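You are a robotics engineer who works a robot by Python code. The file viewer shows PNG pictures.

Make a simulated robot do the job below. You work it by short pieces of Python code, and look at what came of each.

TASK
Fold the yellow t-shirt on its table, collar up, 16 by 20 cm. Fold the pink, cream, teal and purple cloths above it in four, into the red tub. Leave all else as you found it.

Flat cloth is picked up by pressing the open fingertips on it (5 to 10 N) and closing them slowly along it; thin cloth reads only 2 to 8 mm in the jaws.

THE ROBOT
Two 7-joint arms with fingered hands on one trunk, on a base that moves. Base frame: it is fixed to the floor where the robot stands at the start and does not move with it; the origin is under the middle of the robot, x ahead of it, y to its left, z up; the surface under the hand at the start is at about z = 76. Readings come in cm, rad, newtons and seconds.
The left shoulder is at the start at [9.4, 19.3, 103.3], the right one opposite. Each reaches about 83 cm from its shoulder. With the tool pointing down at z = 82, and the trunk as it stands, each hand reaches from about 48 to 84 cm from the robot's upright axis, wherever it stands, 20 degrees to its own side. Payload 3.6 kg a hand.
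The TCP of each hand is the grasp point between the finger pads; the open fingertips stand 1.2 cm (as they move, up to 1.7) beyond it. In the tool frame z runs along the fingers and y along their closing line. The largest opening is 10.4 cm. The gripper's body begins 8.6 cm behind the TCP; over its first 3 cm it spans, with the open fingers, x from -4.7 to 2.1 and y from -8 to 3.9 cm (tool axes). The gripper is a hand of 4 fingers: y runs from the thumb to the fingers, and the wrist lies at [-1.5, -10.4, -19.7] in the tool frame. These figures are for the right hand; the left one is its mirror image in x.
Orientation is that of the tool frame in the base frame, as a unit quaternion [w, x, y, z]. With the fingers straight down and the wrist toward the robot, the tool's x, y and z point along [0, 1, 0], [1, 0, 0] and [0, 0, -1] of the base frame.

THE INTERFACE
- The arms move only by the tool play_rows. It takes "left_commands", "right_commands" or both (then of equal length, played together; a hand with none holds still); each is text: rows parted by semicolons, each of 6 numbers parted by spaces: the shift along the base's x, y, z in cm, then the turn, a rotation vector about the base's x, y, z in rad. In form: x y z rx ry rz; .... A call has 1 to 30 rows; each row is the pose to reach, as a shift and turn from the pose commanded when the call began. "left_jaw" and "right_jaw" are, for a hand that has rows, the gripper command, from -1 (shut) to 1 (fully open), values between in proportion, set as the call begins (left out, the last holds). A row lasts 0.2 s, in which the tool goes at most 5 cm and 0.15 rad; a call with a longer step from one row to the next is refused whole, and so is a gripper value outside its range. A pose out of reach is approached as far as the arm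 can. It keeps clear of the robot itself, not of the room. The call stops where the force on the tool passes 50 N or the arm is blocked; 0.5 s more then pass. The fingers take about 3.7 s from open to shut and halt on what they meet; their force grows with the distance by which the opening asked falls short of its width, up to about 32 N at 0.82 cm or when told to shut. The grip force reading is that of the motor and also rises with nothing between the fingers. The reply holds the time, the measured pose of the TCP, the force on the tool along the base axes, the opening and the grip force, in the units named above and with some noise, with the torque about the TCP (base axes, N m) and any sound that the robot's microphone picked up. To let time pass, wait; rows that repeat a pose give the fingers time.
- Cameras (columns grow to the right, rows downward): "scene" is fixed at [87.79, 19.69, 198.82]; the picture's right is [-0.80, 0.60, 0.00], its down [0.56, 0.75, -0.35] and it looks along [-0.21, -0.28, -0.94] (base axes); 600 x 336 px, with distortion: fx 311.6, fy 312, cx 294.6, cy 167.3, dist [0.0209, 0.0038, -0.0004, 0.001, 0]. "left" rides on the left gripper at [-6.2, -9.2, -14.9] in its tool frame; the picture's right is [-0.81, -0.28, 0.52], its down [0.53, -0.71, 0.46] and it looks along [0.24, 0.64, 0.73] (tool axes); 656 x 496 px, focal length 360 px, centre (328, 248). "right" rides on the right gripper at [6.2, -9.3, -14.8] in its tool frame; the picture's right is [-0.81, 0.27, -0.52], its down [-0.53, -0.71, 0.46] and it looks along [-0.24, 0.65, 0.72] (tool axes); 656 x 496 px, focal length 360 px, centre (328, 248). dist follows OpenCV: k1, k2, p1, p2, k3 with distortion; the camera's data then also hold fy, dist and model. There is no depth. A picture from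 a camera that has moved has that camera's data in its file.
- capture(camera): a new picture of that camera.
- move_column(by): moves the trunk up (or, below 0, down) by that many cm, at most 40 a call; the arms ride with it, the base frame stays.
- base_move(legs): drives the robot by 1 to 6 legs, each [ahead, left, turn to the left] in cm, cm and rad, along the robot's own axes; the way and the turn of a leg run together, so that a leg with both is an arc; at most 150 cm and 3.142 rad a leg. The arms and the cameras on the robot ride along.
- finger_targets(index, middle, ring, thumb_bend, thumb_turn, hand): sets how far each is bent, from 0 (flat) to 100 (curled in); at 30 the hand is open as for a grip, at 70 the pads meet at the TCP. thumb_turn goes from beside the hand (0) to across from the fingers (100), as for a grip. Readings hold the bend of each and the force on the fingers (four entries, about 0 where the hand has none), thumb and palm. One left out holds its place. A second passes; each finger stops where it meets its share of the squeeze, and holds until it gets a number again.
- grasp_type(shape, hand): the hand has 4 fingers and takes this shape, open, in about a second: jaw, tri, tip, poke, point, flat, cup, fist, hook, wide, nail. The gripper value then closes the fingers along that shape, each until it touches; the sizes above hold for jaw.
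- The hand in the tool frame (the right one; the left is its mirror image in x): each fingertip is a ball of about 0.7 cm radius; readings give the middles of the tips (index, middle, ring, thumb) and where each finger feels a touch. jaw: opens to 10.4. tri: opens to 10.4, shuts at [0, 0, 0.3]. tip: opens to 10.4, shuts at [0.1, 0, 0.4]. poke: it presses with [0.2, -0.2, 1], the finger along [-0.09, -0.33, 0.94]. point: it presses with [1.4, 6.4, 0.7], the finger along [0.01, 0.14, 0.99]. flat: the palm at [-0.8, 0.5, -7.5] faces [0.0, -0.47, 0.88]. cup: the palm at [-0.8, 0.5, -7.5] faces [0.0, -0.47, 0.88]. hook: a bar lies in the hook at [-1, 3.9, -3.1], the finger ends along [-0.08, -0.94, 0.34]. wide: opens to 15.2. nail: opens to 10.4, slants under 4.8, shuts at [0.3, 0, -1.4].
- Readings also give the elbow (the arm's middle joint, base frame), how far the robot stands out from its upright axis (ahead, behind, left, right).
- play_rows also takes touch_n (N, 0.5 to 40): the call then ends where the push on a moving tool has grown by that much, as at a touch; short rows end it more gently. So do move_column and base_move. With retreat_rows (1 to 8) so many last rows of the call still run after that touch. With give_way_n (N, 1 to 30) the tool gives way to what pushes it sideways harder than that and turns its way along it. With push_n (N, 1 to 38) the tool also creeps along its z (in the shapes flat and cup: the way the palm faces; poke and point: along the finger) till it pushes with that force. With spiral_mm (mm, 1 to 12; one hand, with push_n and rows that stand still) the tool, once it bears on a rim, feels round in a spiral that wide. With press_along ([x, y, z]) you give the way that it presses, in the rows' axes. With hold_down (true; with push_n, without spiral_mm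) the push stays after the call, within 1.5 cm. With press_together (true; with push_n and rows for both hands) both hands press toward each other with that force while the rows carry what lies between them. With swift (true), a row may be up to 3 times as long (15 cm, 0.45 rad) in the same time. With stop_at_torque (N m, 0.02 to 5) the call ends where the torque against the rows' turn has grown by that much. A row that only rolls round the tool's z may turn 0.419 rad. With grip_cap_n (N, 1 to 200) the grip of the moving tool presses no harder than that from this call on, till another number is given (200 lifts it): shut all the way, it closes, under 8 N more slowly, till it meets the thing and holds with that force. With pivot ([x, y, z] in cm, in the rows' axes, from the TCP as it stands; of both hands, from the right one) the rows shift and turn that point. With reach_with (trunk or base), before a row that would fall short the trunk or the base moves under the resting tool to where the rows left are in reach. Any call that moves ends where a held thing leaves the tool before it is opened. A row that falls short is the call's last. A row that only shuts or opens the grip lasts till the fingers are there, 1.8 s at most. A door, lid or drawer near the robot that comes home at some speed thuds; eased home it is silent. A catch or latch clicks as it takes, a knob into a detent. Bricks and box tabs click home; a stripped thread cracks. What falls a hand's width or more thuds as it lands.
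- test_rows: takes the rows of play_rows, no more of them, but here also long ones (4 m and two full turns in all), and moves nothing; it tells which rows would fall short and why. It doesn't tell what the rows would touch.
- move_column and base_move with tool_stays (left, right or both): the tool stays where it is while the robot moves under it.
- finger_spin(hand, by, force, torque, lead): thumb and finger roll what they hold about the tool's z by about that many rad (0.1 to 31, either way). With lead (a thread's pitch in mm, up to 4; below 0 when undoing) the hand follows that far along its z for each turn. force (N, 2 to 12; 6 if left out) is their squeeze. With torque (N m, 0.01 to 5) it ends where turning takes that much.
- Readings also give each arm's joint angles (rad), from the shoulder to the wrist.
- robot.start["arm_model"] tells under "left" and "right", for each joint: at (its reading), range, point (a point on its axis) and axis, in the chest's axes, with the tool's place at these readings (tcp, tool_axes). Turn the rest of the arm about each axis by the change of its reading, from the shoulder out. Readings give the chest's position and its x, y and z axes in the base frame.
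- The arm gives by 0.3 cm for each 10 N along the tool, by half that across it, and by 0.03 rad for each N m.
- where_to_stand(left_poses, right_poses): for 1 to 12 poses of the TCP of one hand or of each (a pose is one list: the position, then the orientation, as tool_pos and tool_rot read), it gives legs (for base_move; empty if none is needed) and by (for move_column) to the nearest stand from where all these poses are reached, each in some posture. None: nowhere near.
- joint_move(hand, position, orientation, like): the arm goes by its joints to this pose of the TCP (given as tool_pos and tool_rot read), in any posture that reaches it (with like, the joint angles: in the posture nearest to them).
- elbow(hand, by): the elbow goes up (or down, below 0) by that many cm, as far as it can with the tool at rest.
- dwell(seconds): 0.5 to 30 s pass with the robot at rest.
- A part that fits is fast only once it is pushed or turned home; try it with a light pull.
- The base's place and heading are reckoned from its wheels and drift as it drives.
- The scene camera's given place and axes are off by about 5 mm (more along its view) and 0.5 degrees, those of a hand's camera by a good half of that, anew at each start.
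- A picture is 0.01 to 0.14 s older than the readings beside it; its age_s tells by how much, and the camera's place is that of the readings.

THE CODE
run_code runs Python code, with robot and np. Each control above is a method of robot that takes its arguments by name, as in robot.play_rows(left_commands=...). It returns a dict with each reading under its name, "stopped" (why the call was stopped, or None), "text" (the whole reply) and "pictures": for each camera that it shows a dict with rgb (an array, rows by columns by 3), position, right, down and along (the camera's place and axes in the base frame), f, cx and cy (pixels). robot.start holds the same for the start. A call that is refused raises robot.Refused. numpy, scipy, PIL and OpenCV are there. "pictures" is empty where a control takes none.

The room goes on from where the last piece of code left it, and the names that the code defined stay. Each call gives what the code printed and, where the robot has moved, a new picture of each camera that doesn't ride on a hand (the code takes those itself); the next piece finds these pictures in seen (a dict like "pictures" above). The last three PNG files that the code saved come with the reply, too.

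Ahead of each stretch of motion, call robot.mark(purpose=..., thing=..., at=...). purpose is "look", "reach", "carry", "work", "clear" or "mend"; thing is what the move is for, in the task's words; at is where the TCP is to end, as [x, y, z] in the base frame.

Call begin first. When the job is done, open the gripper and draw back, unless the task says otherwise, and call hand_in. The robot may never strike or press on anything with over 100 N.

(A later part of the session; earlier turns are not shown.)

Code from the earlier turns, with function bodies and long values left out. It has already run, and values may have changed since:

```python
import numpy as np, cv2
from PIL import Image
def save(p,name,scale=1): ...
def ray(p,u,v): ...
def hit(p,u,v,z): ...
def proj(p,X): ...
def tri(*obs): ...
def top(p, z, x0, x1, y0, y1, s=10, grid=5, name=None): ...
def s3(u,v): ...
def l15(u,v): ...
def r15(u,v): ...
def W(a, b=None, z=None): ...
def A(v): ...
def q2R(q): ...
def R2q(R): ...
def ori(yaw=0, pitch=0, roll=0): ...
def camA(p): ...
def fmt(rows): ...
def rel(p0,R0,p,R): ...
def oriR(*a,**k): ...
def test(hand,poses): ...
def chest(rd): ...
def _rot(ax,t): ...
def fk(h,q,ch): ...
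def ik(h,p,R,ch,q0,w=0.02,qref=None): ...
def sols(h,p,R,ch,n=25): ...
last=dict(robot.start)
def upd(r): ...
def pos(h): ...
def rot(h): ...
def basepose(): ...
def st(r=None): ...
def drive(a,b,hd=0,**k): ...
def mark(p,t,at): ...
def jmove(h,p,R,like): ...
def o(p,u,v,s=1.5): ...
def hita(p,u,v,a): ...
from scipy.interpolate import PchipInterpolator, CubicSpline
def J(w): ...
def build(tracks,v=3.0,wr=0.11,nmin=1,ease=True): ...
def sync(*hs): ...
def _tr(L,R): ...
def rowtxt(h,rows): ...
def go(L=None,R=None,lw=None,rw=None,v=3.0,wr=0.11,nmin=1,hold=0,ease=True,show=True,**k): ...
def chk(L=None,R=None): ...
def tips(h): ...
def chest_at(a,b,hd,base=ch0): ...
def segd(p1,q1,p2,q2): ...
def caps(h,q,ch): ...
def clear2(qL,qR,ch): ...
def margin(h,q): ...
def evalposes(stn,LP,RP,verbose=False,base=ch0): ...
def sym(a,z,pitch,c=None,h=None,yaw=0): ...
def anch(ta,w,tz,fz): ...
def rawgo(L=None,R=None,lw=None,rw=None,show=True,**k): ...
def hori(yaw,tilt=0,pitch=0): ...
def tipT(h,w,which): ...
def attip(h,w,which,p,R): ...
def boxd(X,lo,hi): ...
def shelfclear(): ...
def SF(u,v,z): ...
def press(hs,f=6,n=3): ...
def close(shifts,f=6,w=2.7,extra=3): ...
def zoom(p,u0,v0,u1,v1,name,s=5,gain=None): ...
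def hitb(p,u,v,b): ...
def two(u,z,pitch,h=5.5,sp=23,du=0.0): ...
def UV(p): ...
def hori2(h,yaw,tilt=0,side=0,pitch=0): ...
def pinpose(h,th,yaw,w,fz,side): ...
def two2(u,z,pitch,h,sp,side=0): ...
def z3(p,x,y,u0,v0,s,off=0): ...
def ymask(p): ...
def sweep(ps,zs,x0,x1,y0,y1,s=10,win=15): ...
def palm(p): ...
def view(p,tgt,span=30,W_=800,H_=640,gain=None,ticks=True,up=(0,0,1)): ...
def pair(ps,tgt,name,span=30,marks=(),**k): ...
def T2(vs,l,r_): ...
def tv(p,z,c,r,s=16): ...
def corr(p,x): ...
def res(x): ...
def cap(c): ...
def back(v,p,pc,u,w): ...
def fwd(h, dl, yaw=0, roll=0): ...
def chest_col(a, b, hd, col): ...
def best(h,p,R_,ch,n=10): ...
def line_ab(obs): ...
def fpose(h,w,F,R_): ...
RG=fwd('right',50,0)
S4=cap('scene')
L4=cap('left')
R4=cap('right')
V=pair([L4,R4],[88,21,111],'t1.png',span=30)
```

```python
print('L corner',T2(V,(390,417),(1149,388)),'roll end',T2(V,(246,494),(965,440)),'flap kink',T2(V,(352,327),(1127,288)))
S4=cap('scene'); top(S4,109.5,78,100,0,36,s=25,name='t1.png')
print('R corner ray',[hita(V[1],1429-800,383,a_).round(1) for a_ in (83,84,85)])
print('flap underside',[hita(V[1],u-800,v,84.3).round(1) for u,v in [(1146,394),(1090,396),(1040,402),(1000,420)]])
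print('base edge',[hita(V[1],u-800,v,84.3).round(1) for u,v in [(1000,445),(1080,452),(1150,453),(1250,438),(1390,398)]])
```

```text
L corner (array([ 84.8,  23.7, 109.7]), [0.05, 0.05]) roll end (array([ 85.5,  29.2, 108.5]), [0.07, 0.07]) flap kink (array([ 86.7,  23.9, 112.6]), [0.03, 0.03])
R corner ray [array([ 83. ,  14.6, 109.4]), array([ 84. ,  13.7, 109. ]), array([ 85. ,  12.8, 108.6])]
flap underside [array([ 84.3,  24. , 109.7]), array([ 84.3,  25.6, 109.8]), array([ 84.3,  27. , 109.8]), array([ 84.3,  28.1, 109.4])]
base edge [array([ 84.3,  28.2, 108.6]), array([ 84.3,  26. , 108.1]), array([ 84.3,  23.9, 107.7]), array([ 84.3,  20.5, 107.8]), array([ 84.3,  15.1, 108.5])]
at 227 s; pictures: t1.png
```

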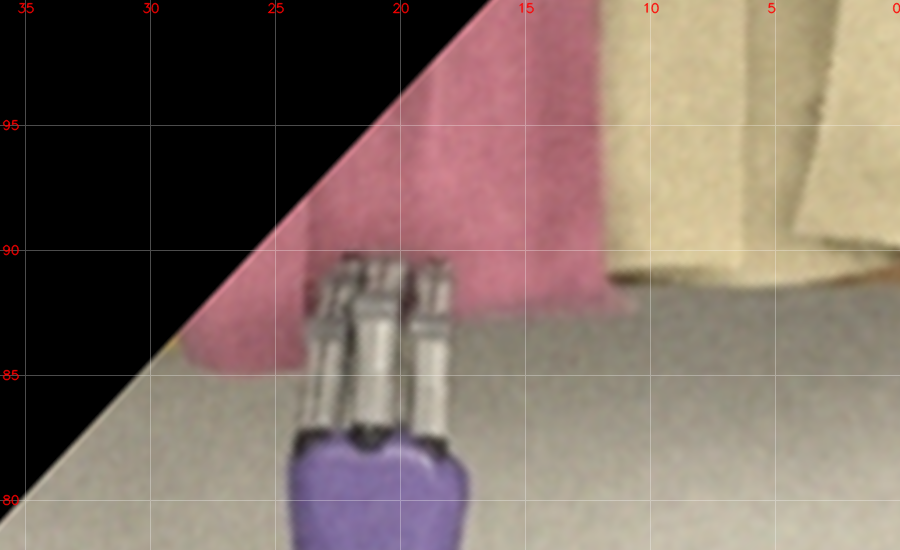

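```python
RLg=fwd('left',0,-12); RRg=fwd('right',0,12)
Lw=[([77,33,118],fwd('left',55,-25)),([77,29,113],fwd('left',25,-17)),attip('left',4,'thumb',[80,26,106.5],RLg)]
Rw=[fpose('right',6,[87.5,19.5,114.2],RG),fpose('right',5,[83.5,14,113.5],fwd('right',28,8)),attip('right',4,'thumb',[81,11,105],RRg)]
r=chk(Lw,Rw)
if 'every row' in r['text']:
    mark('reach','pink cloth: near corners',Rw[-1][0])
    r=go(Lw,Rw,lw=4,rw=4,v=2.2,wr=0.11); shelfclear()
    L4=cap('left');R4=cap('right');S4=cap('scene')
    V=pair([L4,R4],[87,19,109],'t1.png',span=28); top(S4,109.5,78,100,0,36,s=25,name='t2.png')
```

```text
every row is in reach
t 230.3 base [22.62 20.86  0.  ] trunk [-40.8, 12.9]
  left [ 79.74  26.   109.41] F [-1.  -0.3  1. ] w 4.07 g 0.1 ff [0.0, 0.0, 0.0, 0.0, 0.0, 0.0] q [ 0.66  0.22 -0.47  2.02 -1.79 -0.35  1.9 ] el [38. 46. 88.]
  right [ 80.76  10.95 107.74] F [0.9 1.4 1.3] w 3.97 g 0.1 ff [0.0, 0.0, 0.0, 0.1, 0.0, 0.0] q [ 1.37  0.83 -1.42  1.98 -1.36 -1.19  2.09] el [ 48. -20. 103.]
shelf clearance {'left': 11.9, 'right': 11.0} arms 5.5
at 230 s; pictures: scene, t1.png, t2.png
```

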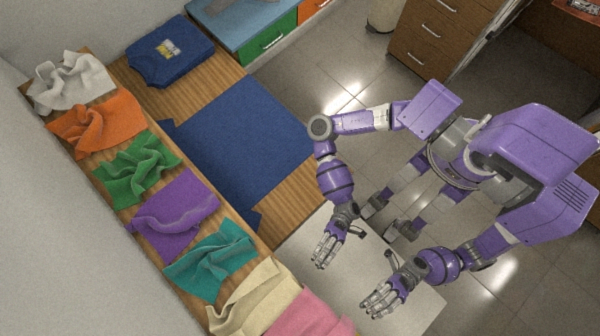

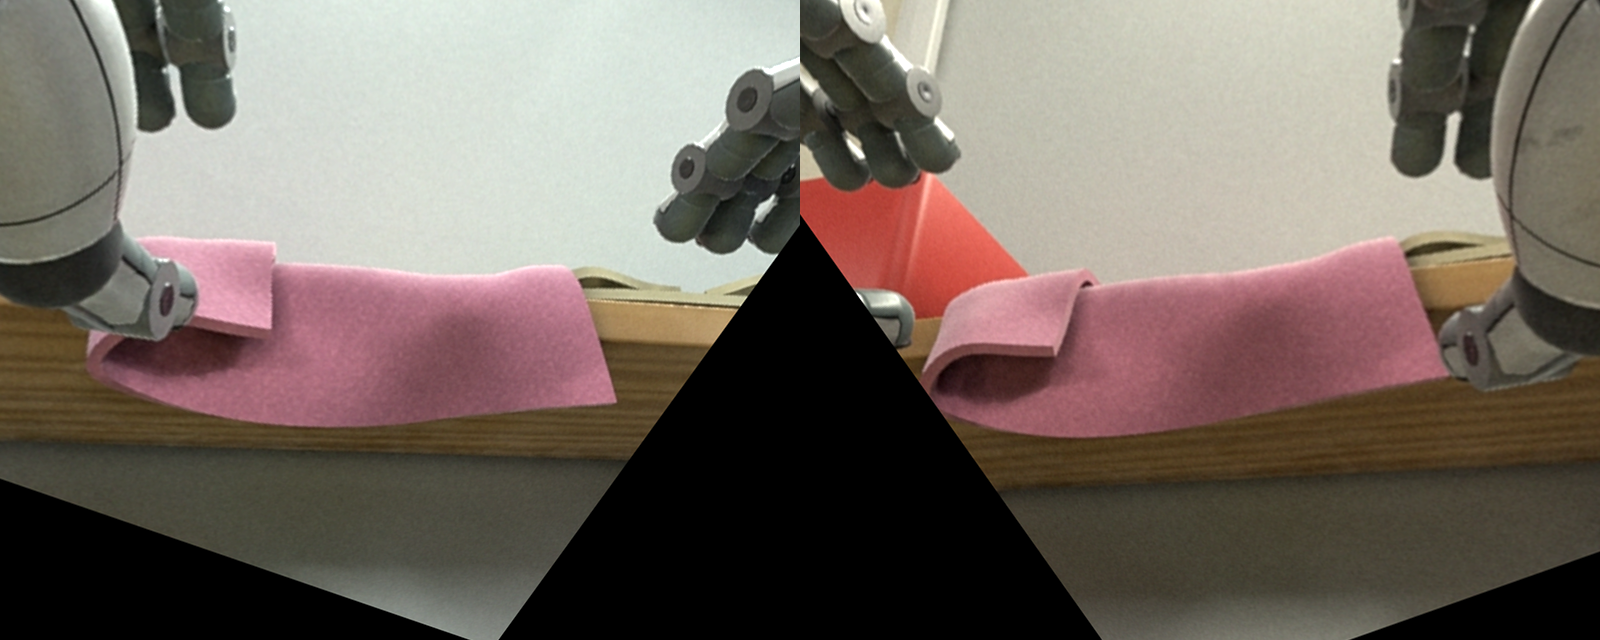

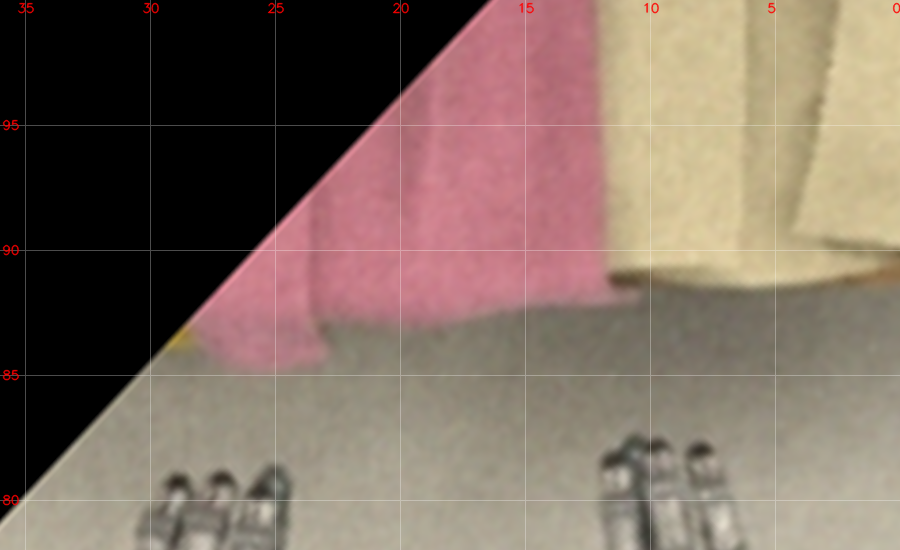

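```python
import inspect
st()
S=cap('scene'); L=cap('left'); R=cap('right')
V=pair([L,R],(87,18,109),'p.png',span=34)
im=np.hstack([L['rgb'],R['rgb']]); Image.fromarray(im).save('lr.png')
top(S,111.5,75,115,-45,40,s=14,name='s.png')
```

```text
t 230.3 base [22.62 20.86  0.  ] trunk [-40.8, 12.9]
  left [ 79.74  26.   109.41] F [-1.  -0.3  1. ] w 4.07 g 0.1 ff [0.0, 0.0, 0.0, 0.0, 0.0, 0.0] q [ 0.66  0.22 -0.47  2.02 -1.79 -0.35  1.9 ] el [38. 46. 88.]
  right [ 80.76  10.95 107.74] F [0.9 1.4 1.3] w 3.97 g 0.1 ff [0.0, 0.0, 0.0, 0.1, 0.0, 0.0] q [ 1.37  0.83 -1.42  1.98 -1.36 -1.19  2.09] el [ 48. -20. 103.]
at 230 s; pictures: p.png, lr.png, s.png
```

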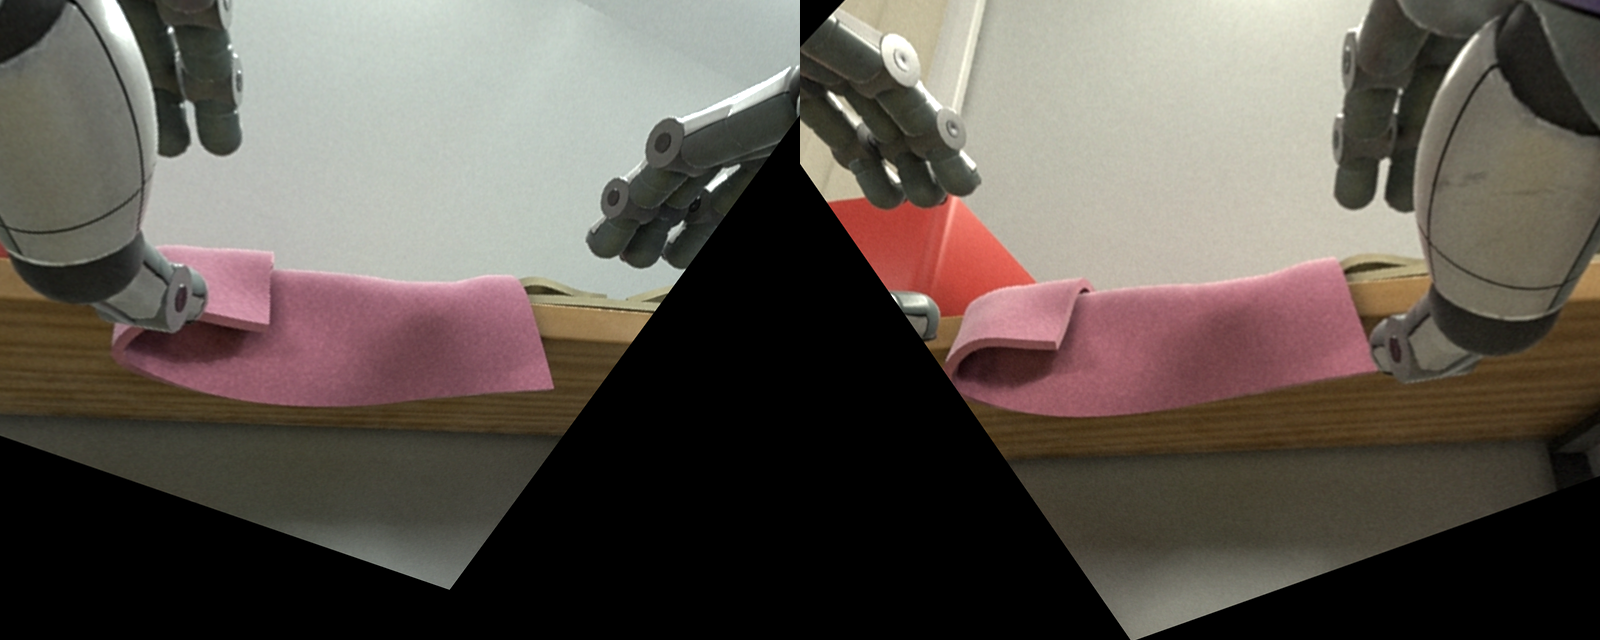

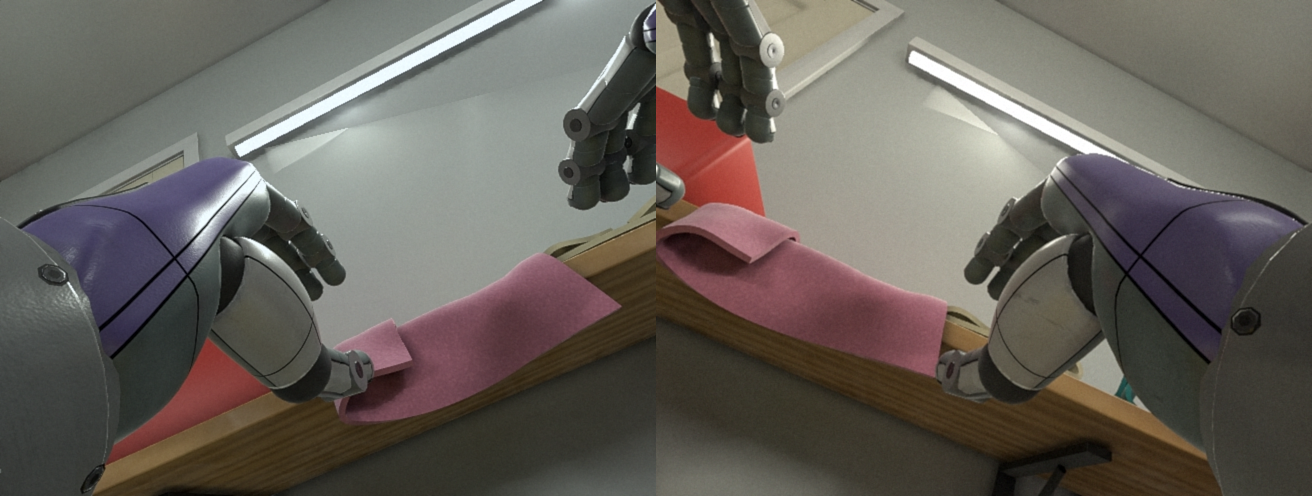

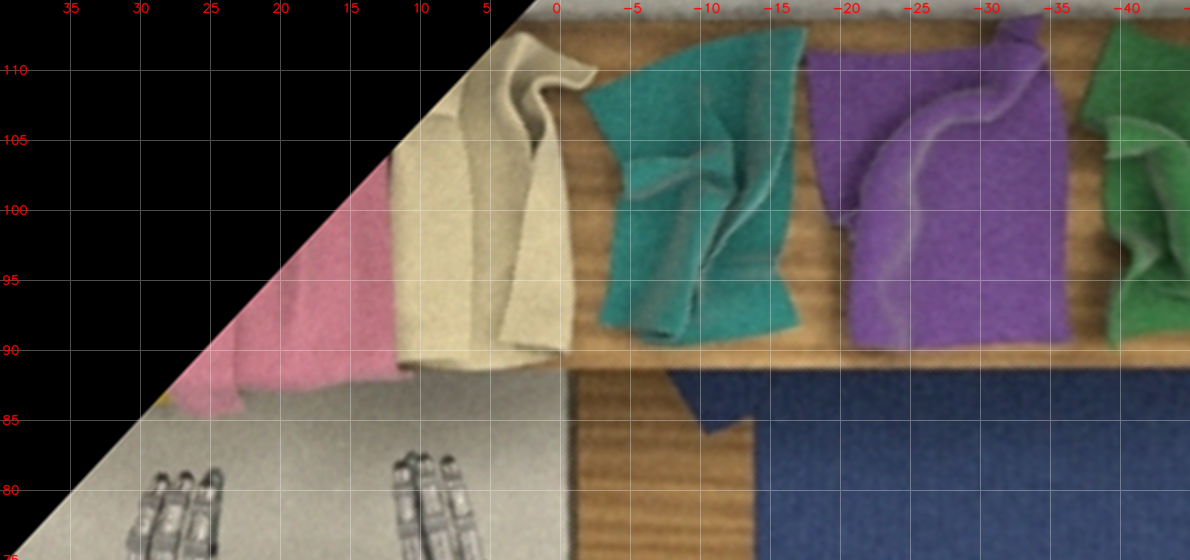

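```python
print(T2(V,(269,330),(1056,349)))
print(T2(V,(553,387),(1380,371)))
print('flap far',T2(V,(274,253),(1086,283)))
print('roll', T2(V,(113,345),(947,370)))
print('right top', T2(V,(513,277),(1338,259)))
V=pair([L,R],(87,26,109),'p.png',span=16)
V2=pair([L,R],(87,12,108.5),'p2.png',span=16)
print(tips('left').round(1)); print(tips('right').round(1))
```

```text
(array([ 84.8,  23.4, 107.3]), [0.08, 0.08])
(array([ 87.8,  10.8, 106.6]), [0.07, 0.07])
flap far (array([ 87.4,  23.5, 111.7]), [0.11, 0.11])
roll (array([ 86. ,  28.8, 106.9]), [0.15, 0.15])
right top (array([ 88.8,  11.9, 112.4]), [0.02, 0.02])
[[ 80.1  25.4 112.1]
 [ 80.2  27.  112.1]
 [ 80.4  28.6 112.2]
 [ 80.   25.9 106.6]]
[[ 81.1  11.7 110.4]
 [ 81.3   9.9 110.5]
 [ 81.3   8.2 110.5]
 [ 81.1  10.9 105. ]]
at 230 s; pictures: p.png, p2.png
```

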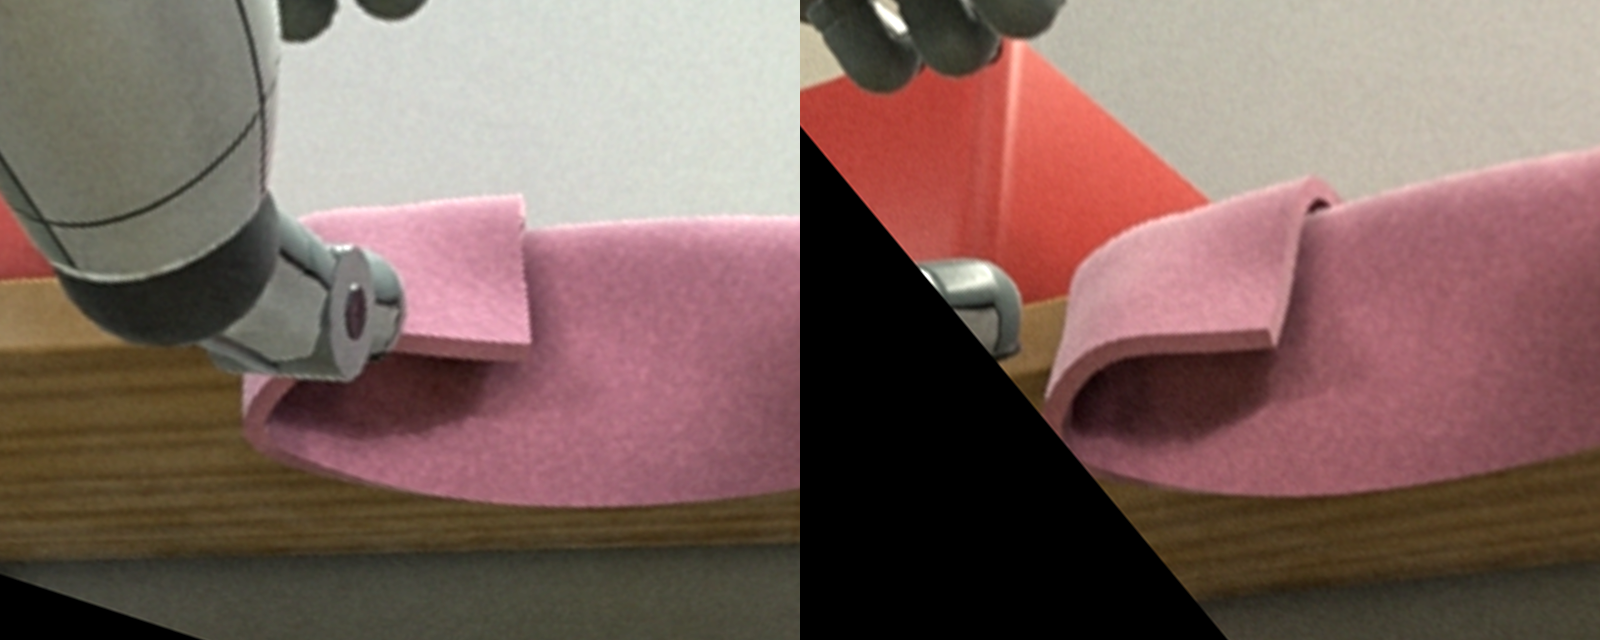

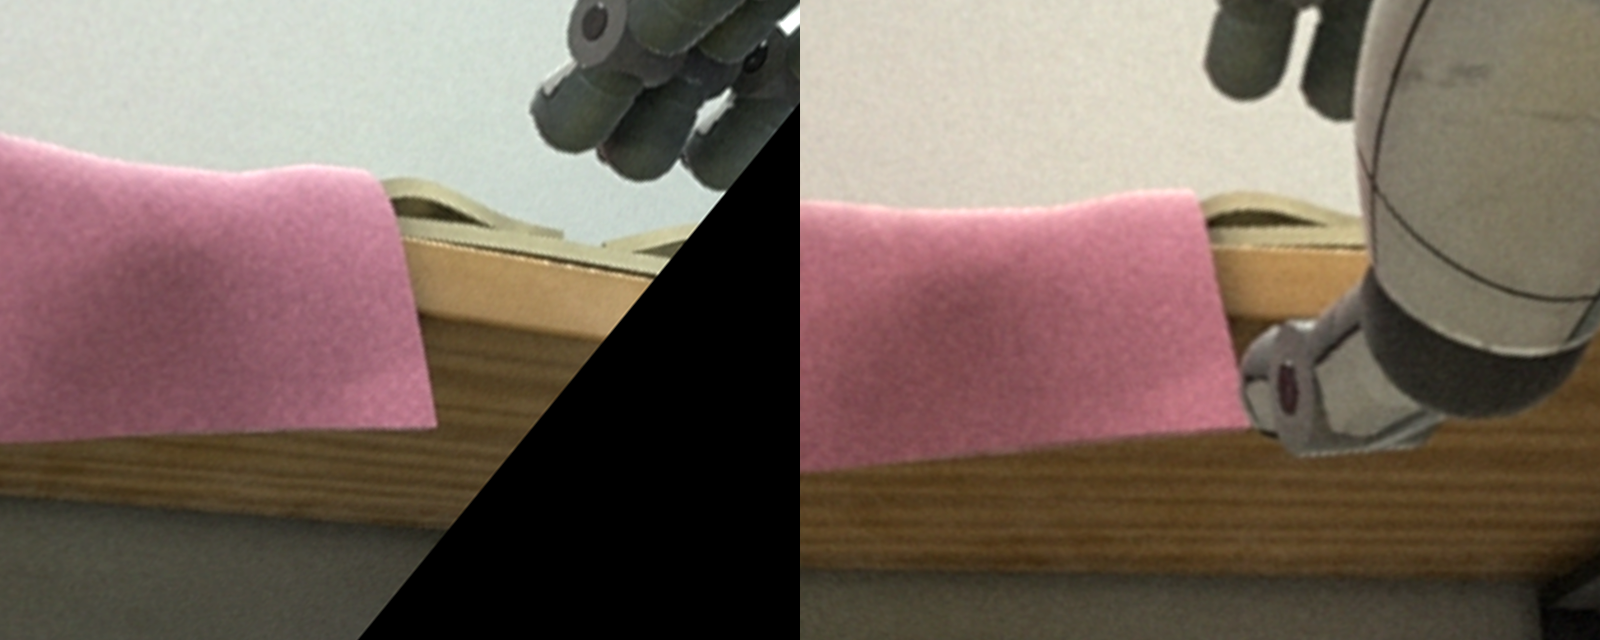

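```python
RL=fwd('left',0,-15); RR=fwd('right',0,15); w=6.5
pl=[(83.5,25.2,106.0),(86.1,24.9,106.1),(86.15,24.9,107.3),(85.7,24.9,108.4),(84.9,24.9,109.3)]
pr=[(85.0,12.2,105.0),(89.0,12.8,105.2),(89.0,12.8,107.3),(87.3,12.8,108.2),(85.6,12.9,109.3)]
Lw=[attip('left',w,'thumb',p,RL) for p in pl]; Rw=[attip('right',w,'thumb',p,RR) for p in pr]
r=chk(Lw,Rw)
print([x[0].round(1) for x in Lw]);print([x[0].round(1) for x in Rw])
```

```text
every row is in reach
[array([ 83.2,  25.3, 110. ]), array([ 85.8,  25. , 110.2]), array([ 85.9,  25. , 111.4]), array([ 85.4,  25. , 112.4]), array([ 84.6,  25. , 113.4])]
[array([ 84.7,  12.1, 109. ]), array([ 88.7,  12.7, 109.2]), array([ 88.7,  12.7, 111.4]), array([ 87. ,  12.7, 112.2]), array([ 85.3,  12.8, 113.4])]
at 230 s; pictures: scene
```

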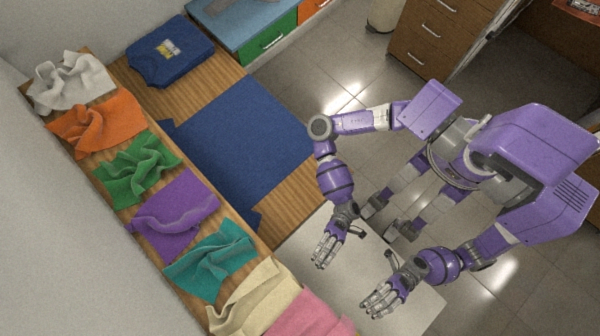

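```python
mark('reach','pink cloth',(85,19,111))
r=go(Lw[:3],Rw[:3],lw=w,rw=w,v=1.0)
L=cap('left'); R=cap('right')
V=pair([L,R],(87,18.5,109),'p.png',span=26)
print(tips('left').round(1)); print(tips('right').round(1))
```

```text
t 233.4 base [22.63 20.87  0.  ] trunk [-40.8, 12.9]
  left [ 85.87  24.98 111.47] F [-0.8 -0.5  1.1] w 6.27 g 0.0 ff [0.0, 0.1, 0.0, 0.1, 0.0, 0.1] q [ 0.88  0.22 -0.49  1.82 -1.78 -0.34  2.01] el [44. 46. 90.]
  right [ 88.84  12.8  111.29] F [0.7 1.4 1.2] w 6.35 g 0.2 ff [0.0, 0.1, 0.0, 0.0, 0.1, 0.0] q [ 1.51  0.7  -1.37  1.71 -1.32 -1.    2.24] el [ 52. -16. 105.]
[[ 86.2  24.3 115.4]
 [ 86.5  25.9 115.5]
 [ 86.5  27.6 115.5]
 [ 86.1  24.9 107.4]]
[[ 89.   13.6 115.2]
 [ 89.5  11.8 115.2]
 [ 89.6  10.  115.3]
 [ 89.1  12.9 107.3]]
at 233 s; pictures: scene, p.png
```

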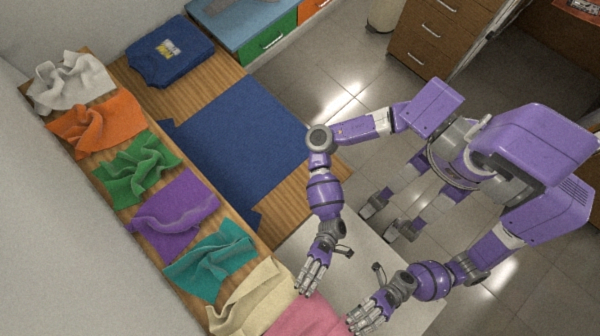

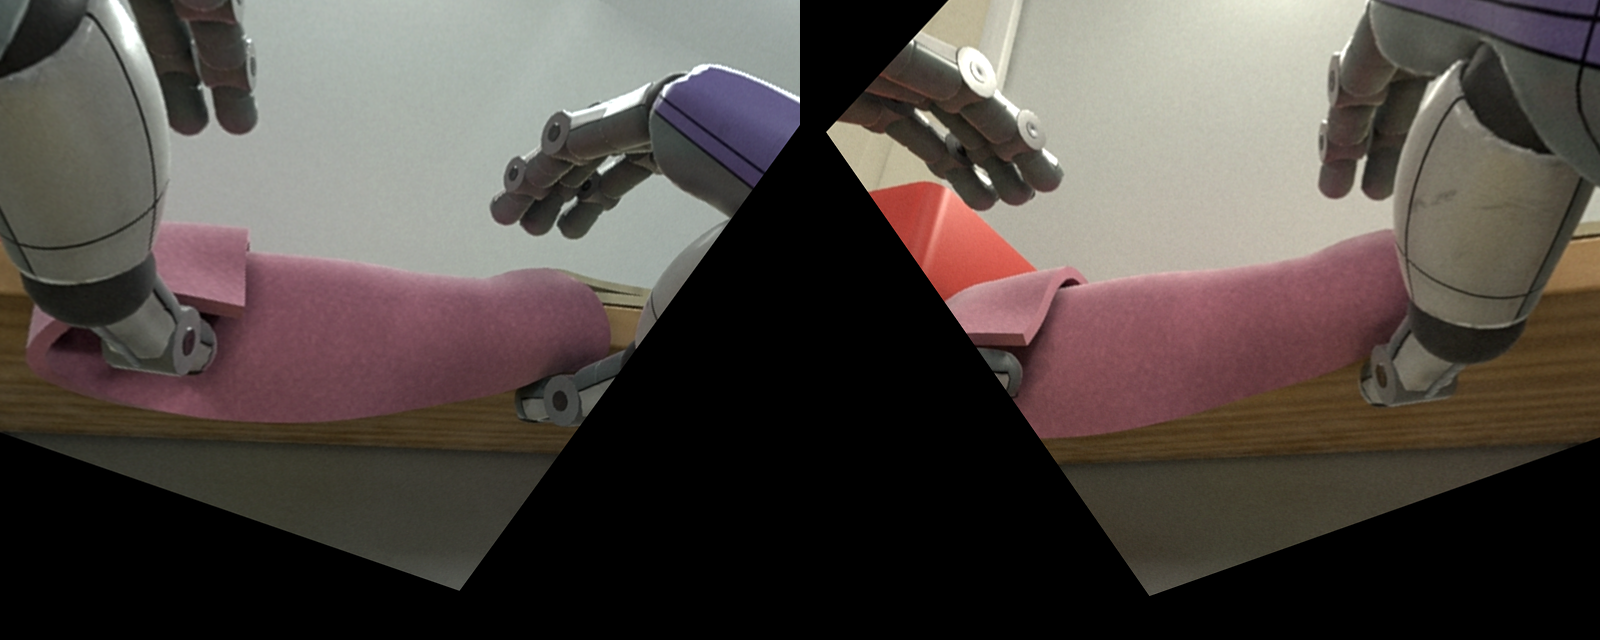

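```python
V=pair([L,R],(88,13,108.5),'p.png',span=11,marks=[tips('right')[3]])
V2=pair([L,R],(86,25,108.5),'p2.png',span=11,marks=[tips('left')[3]])
print(L['position'],R['position'])
```

```text
[ 69.63628158  22.87901716 102.10831351] [ 72.49169994  14.75035068 102.1209616 ]
at 233 s; pictures: p.png, p2.png
```

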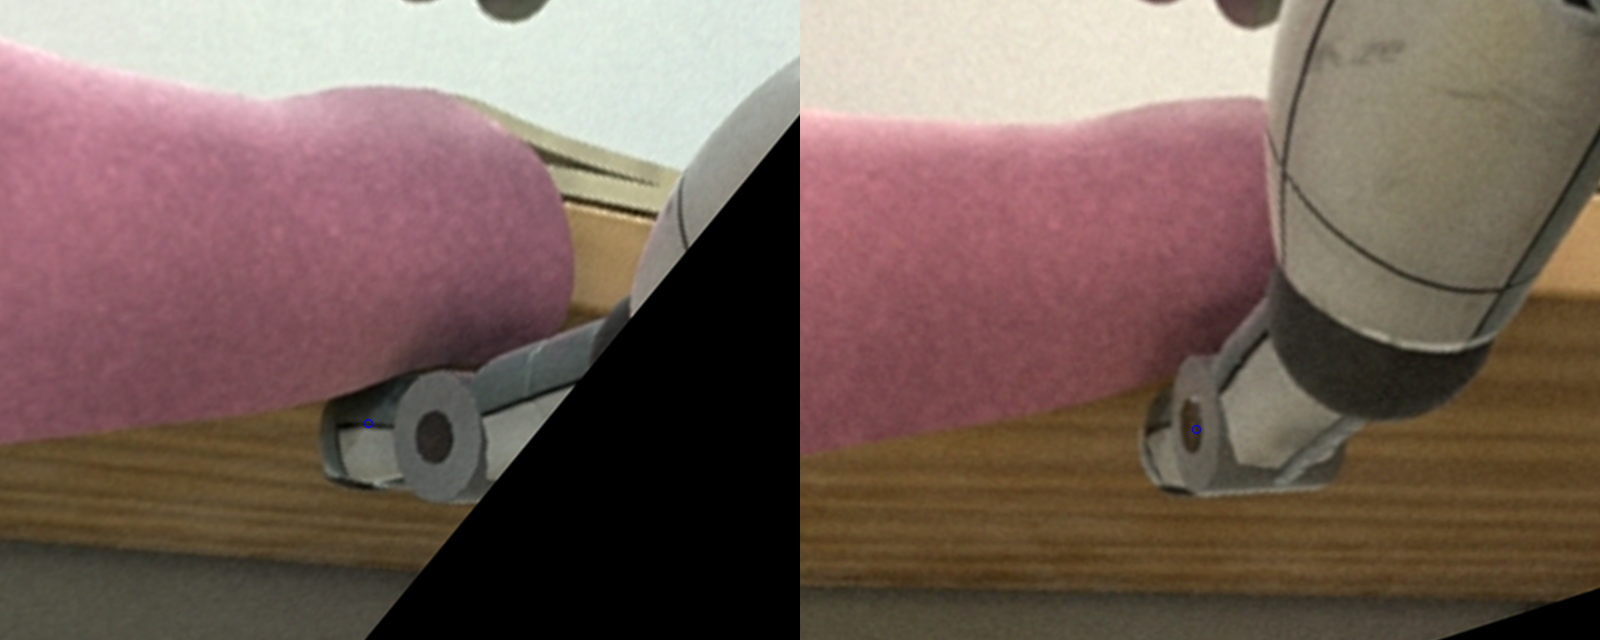

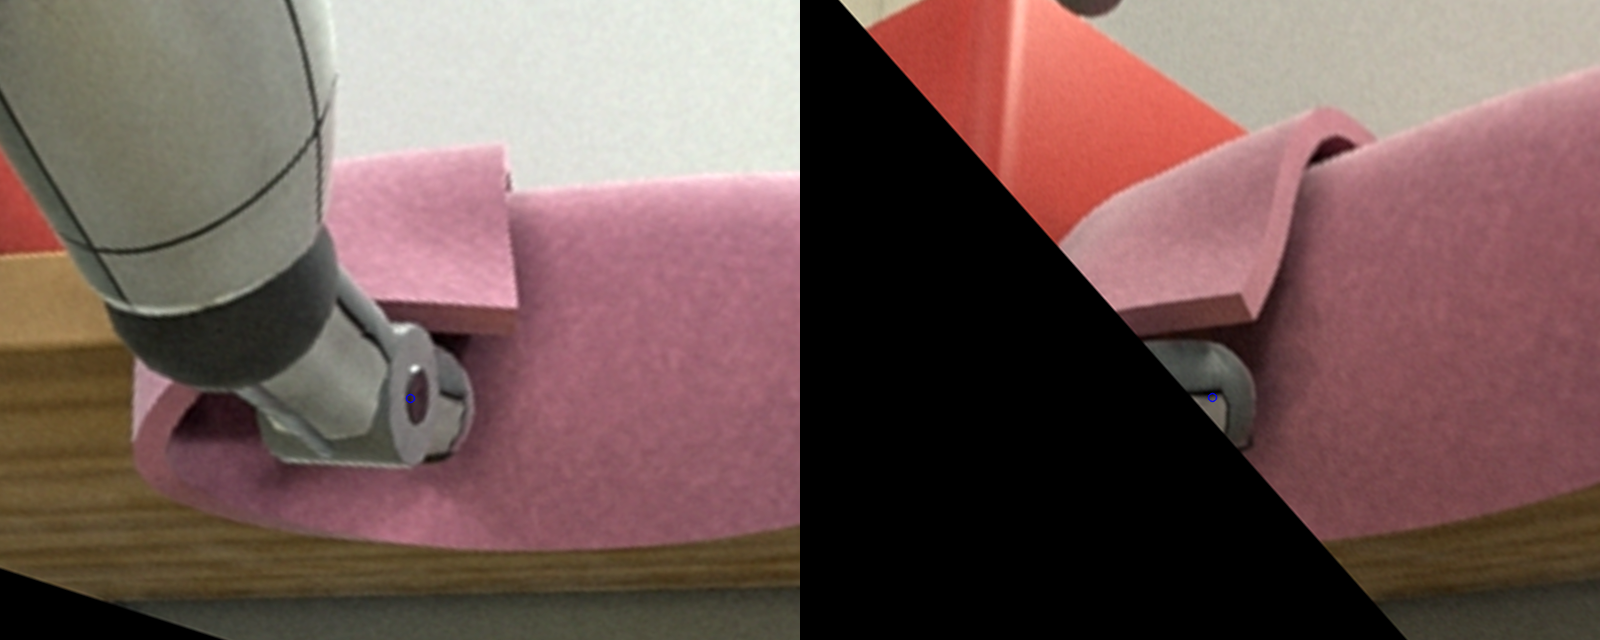

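```python
def wrows(h,w0,w1,pts,R_,which='thumb',n=10,lag=0.3):
    # rows that keep one tip on a path while the opening goes w0->w1
    pts=np.array(pts,float); d=np.r_[0,np.cumsum(np.linalg.norm(np.diff(pts,axis=0),axis=1)+1e-6)]
    P=PchipInterpolator(d/d[-1],pts); out=[]
    for i in range(n):
        wi=w0+np.sign(w1-w0)*min(abs(w1-w0),0.56*max(0,i+1-lag))
        out.append(attip(h,wi,which,P((i+1)/n),R_))
    return out
tl=tips('left')[3]; tr_=tips('right')[3]
Lr=wrows('left',6.5,3.6,[tl,(85.6,24.9,107.9),(84.9,24.9,108.8),(84.6,24.9,109.6)],RL,n=9)
Rr=wrows('right',6.5,3.6,[tr_,(86.2,12.8,107.6),(84.9,12.8,109.0),(84.7,12.8,110.0)],RR,n=9)
r=rawgo(Lr,Rr,lw=3.6,rw=3.6)
L=cap('left'); R=cap('right'); S=cap('scene')
V=pair([L,R],(85,18.5,110),'p.png',span=24,marks=[tips('left')[3],tips('right')[3]])
top(S,111,75,100,0,32,s=25,name='s.png')
print(tips('left').round(1)); print(tips('right').round(1))
```

```text
t 235.6 base [22.63 20.87  0.  ] trunk [-40.8, 12.9]
  left [ 84.33  24.96 112.31] F [-0.8 -0.4  1.5] w 3.41 g 0.0 ff [0.1, 0.0, 0.1, 0.0, 0.0, 0.0] q [ 0.86  0.23 -0.5   1.89 -1.64 -0.34  1.86] el [44. 46. 90.]
  right [ 84.54  12.8  112.61] F [0.5 1.3 1.4] w 3.62 g 0.1 ff [0.0, 0.0, 0.0, 0.0, 0.1, 0.0] q [ 1.49  0.78 -1.37  1.92 -1.25 -1.05  2.1 ] el [ 51. -18. 105.]
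[[ 84.5  24.2 114.9]
 [ 85.   25.9 114.8]
 [ 85.   27.5 114.9]
 [ 84.7  25.  109.7]]
[[ 84.7  13.5 115.2]
 [ 85.2  11.9 115.1]
 [ 85.3  10.2 115.2]
 [ 84.8  12.9 110.1]]
at 236 s; pictures: scene, p.png, s.png
```

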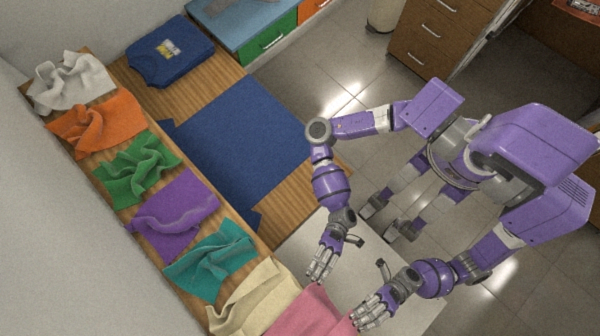

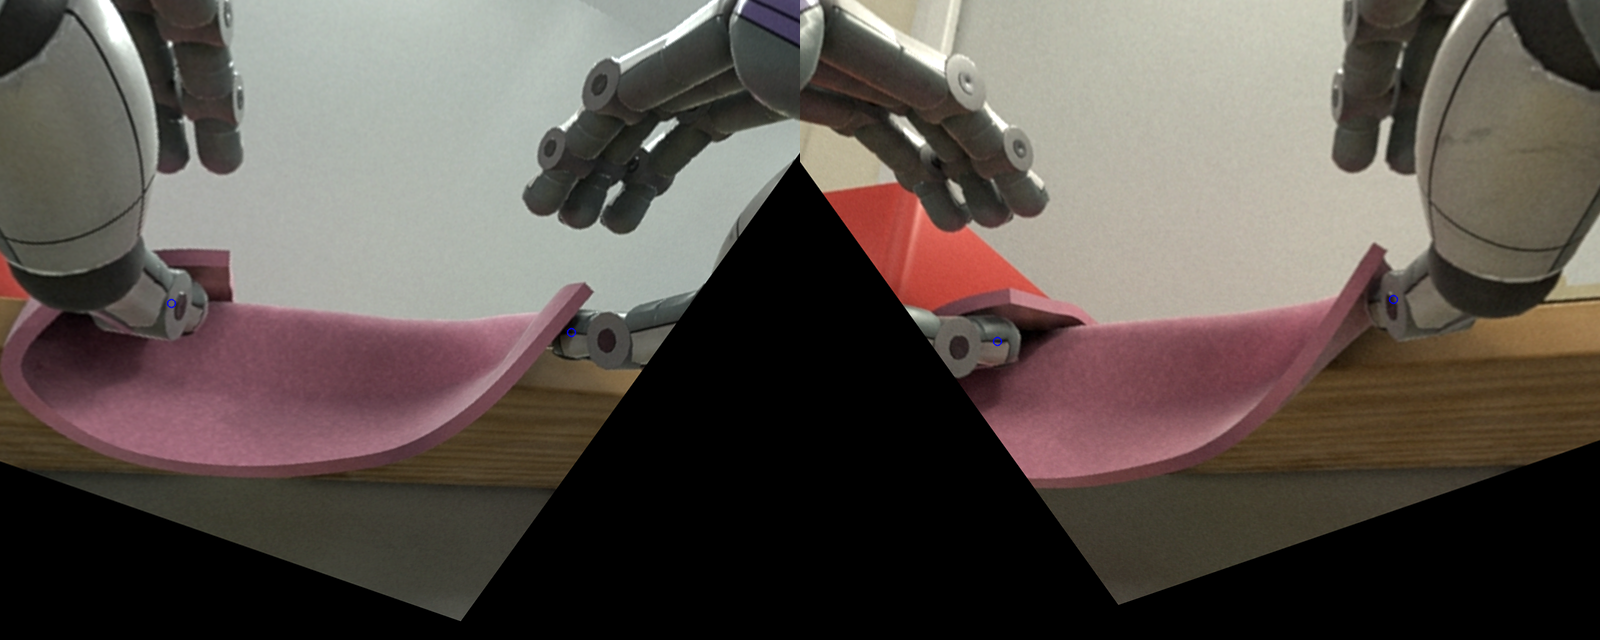

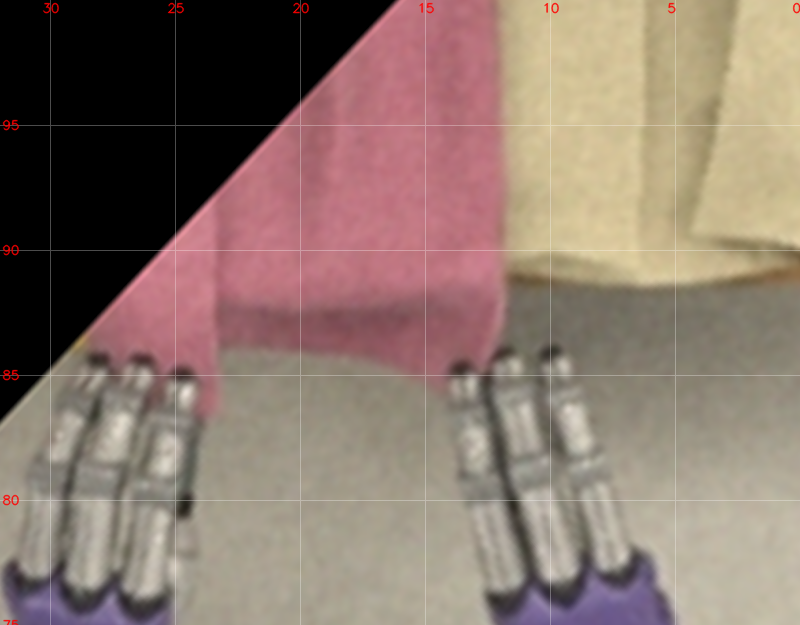

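```python
print('rc top',T2(V,(584,283),(1376,243)),'rc bot',T2(V,(592,292),(1386,251)))
print('lc top',T2(V,(229,250),(1009,290)),'lc bot',T2(V,(230,265),(1013,303)))
V=pair([L,R],(85,13,110.5),'p.png',span=9,marks=[tips('right')[3]])
V2=pair([L,R],(85,25,110),'p2.png',span=9,marks=[tips('left')[3]])
```

```text
rc top (array([ 83. ,  13.4, 110.9]), [0.02, 0.02]) rc bot (array([ 83. ,  13.2, 110.7]), [0.03, 0.03])
lc top (array([ 82.6,  23.5, 110.4]), [0.0, 0.0]) lc bot (array([ 82.8,  23.5, 110.1]), [0.01, 0.01])
at 236 s; pictures: p.png, p2.png
```

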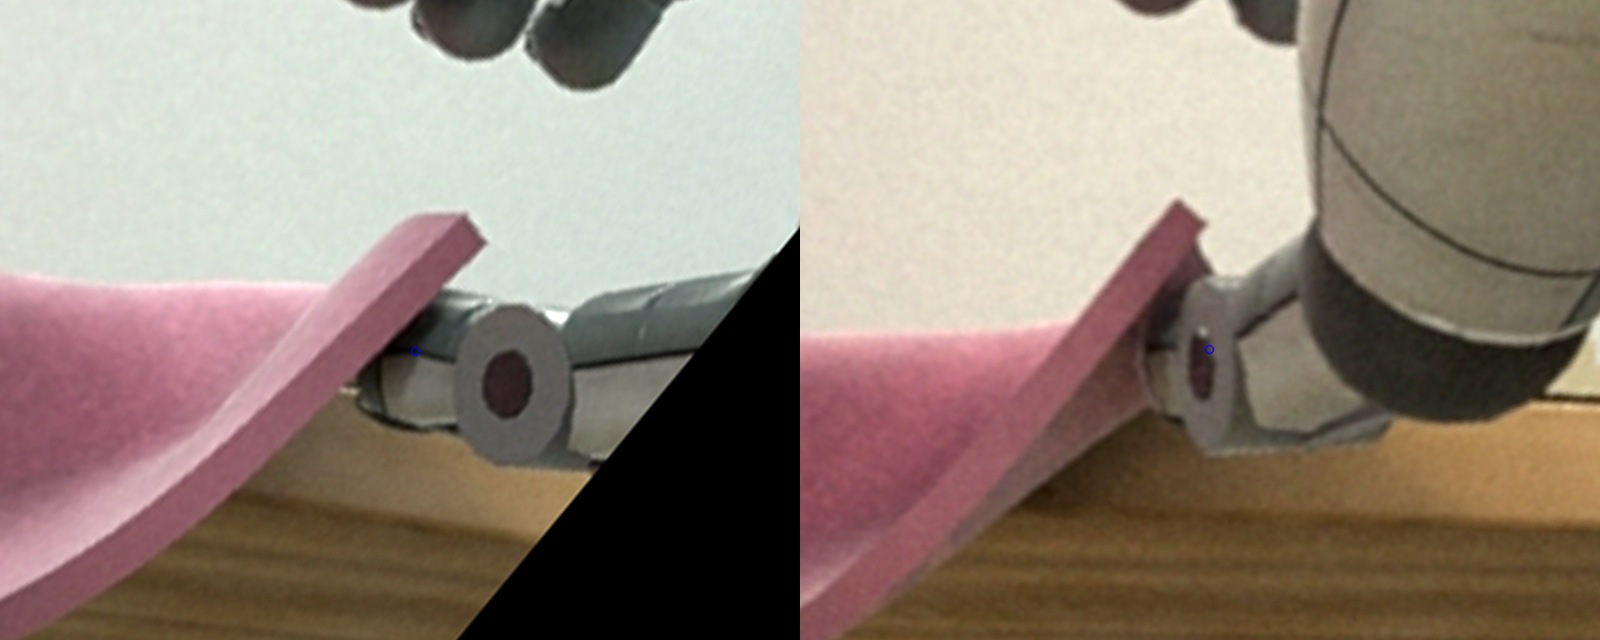

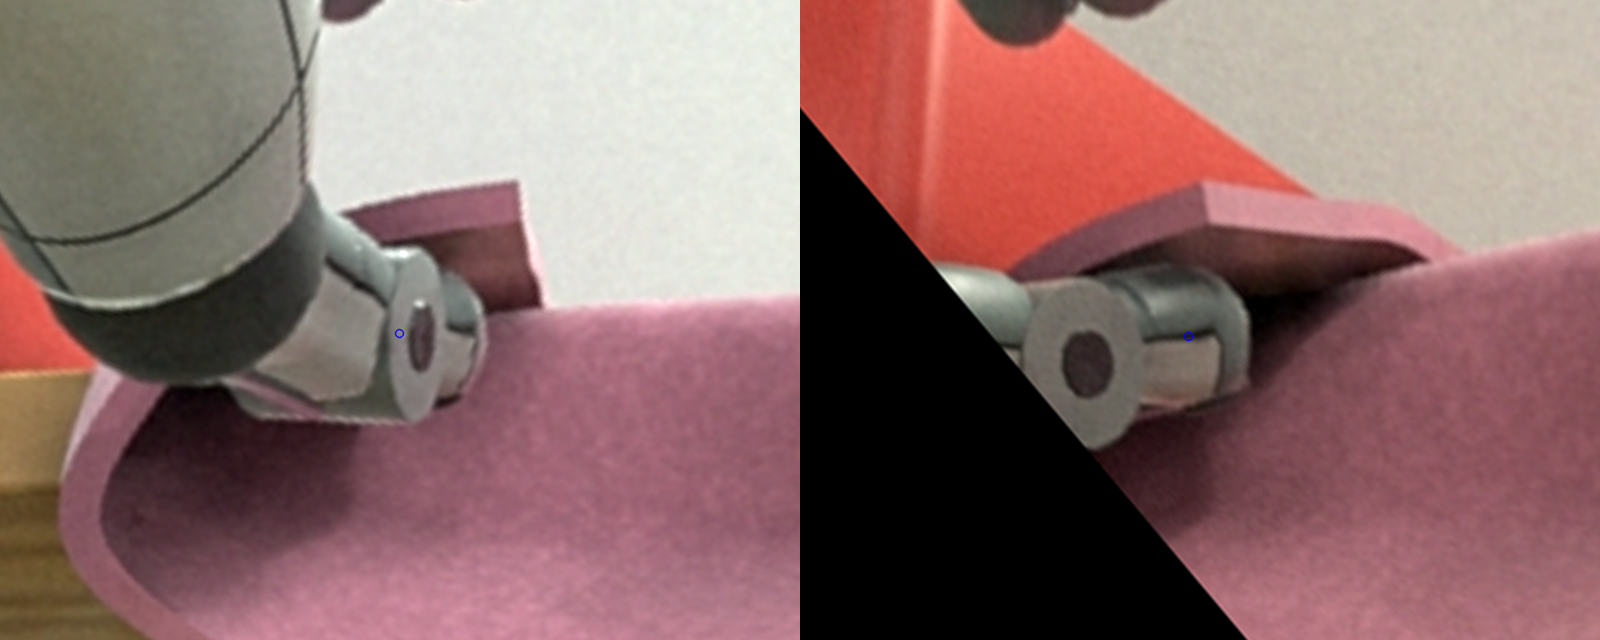

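```python
tl=tips('left')[3]; tr_=tips('right')[3]
n=10; Lr=[];Rr=[]
for i in range(n):
    wi=max(0.3,3.6-0.56*max(0,i+0.7)); s=min(1,(i+1)/3)
    Lr.append(attip('left',wi,'thumb',tl,RL))
    Rr.append(attip('right',wi,'thumb',tr_+np.array([0.2,1.1,-0.8])*s,fwd('right',0,15,-15*s)))
r=chk(Lr,Rr)
if 'every row' in r['text']:
    r=rawgo(Lr,Rr,lw=0,rw=0)
    L=cap('left'); R=cap('right')
    V=pair([L,R],(85,18.5,110),'p.png',span=24)
    print(last['left_fingertips'],last['right_fingertips'])
```

```text
every row is in reach
t 238.1 base [22.63 20.87  0.  ] trunk [-40.8, 12.9]
  left [ 84.41  25.06 110.77] F [-0.7  0.3  1.4] w 0.0 g 31.9 ff [0.0, 0.0, 0.0, 0.1, 0.0, 0.1] q [ 0.86  0.27 -0.54  1.86 -1.73 -0.39  1.98] el [44. 47. 90.]
  right [ 84.79  14.27 110.13] F [0.7 1.4 1.3] w 0.0 g 31.9 ff [0.0, 0.0, 0.0, 0.1, 0.1, 0.0] q [ 1.51  0.79 -1.43  1.86 -1.39 -0.94  2.03] el [ 51. -18. 105.]
[[-0.78, 0.51, 0.51], [0.89, 0.32, 0.42], [2.69, -0.07, -0.02], [-0.1, -0.79, 0.52]] [[0.52, 0.09, 0.33], [-1.07, -0.01, 0.34], [-2.79, 0.05, 0.02], [0.1, -0.74, 0.3]]
at 238 s; pictures: scene, p.png
```

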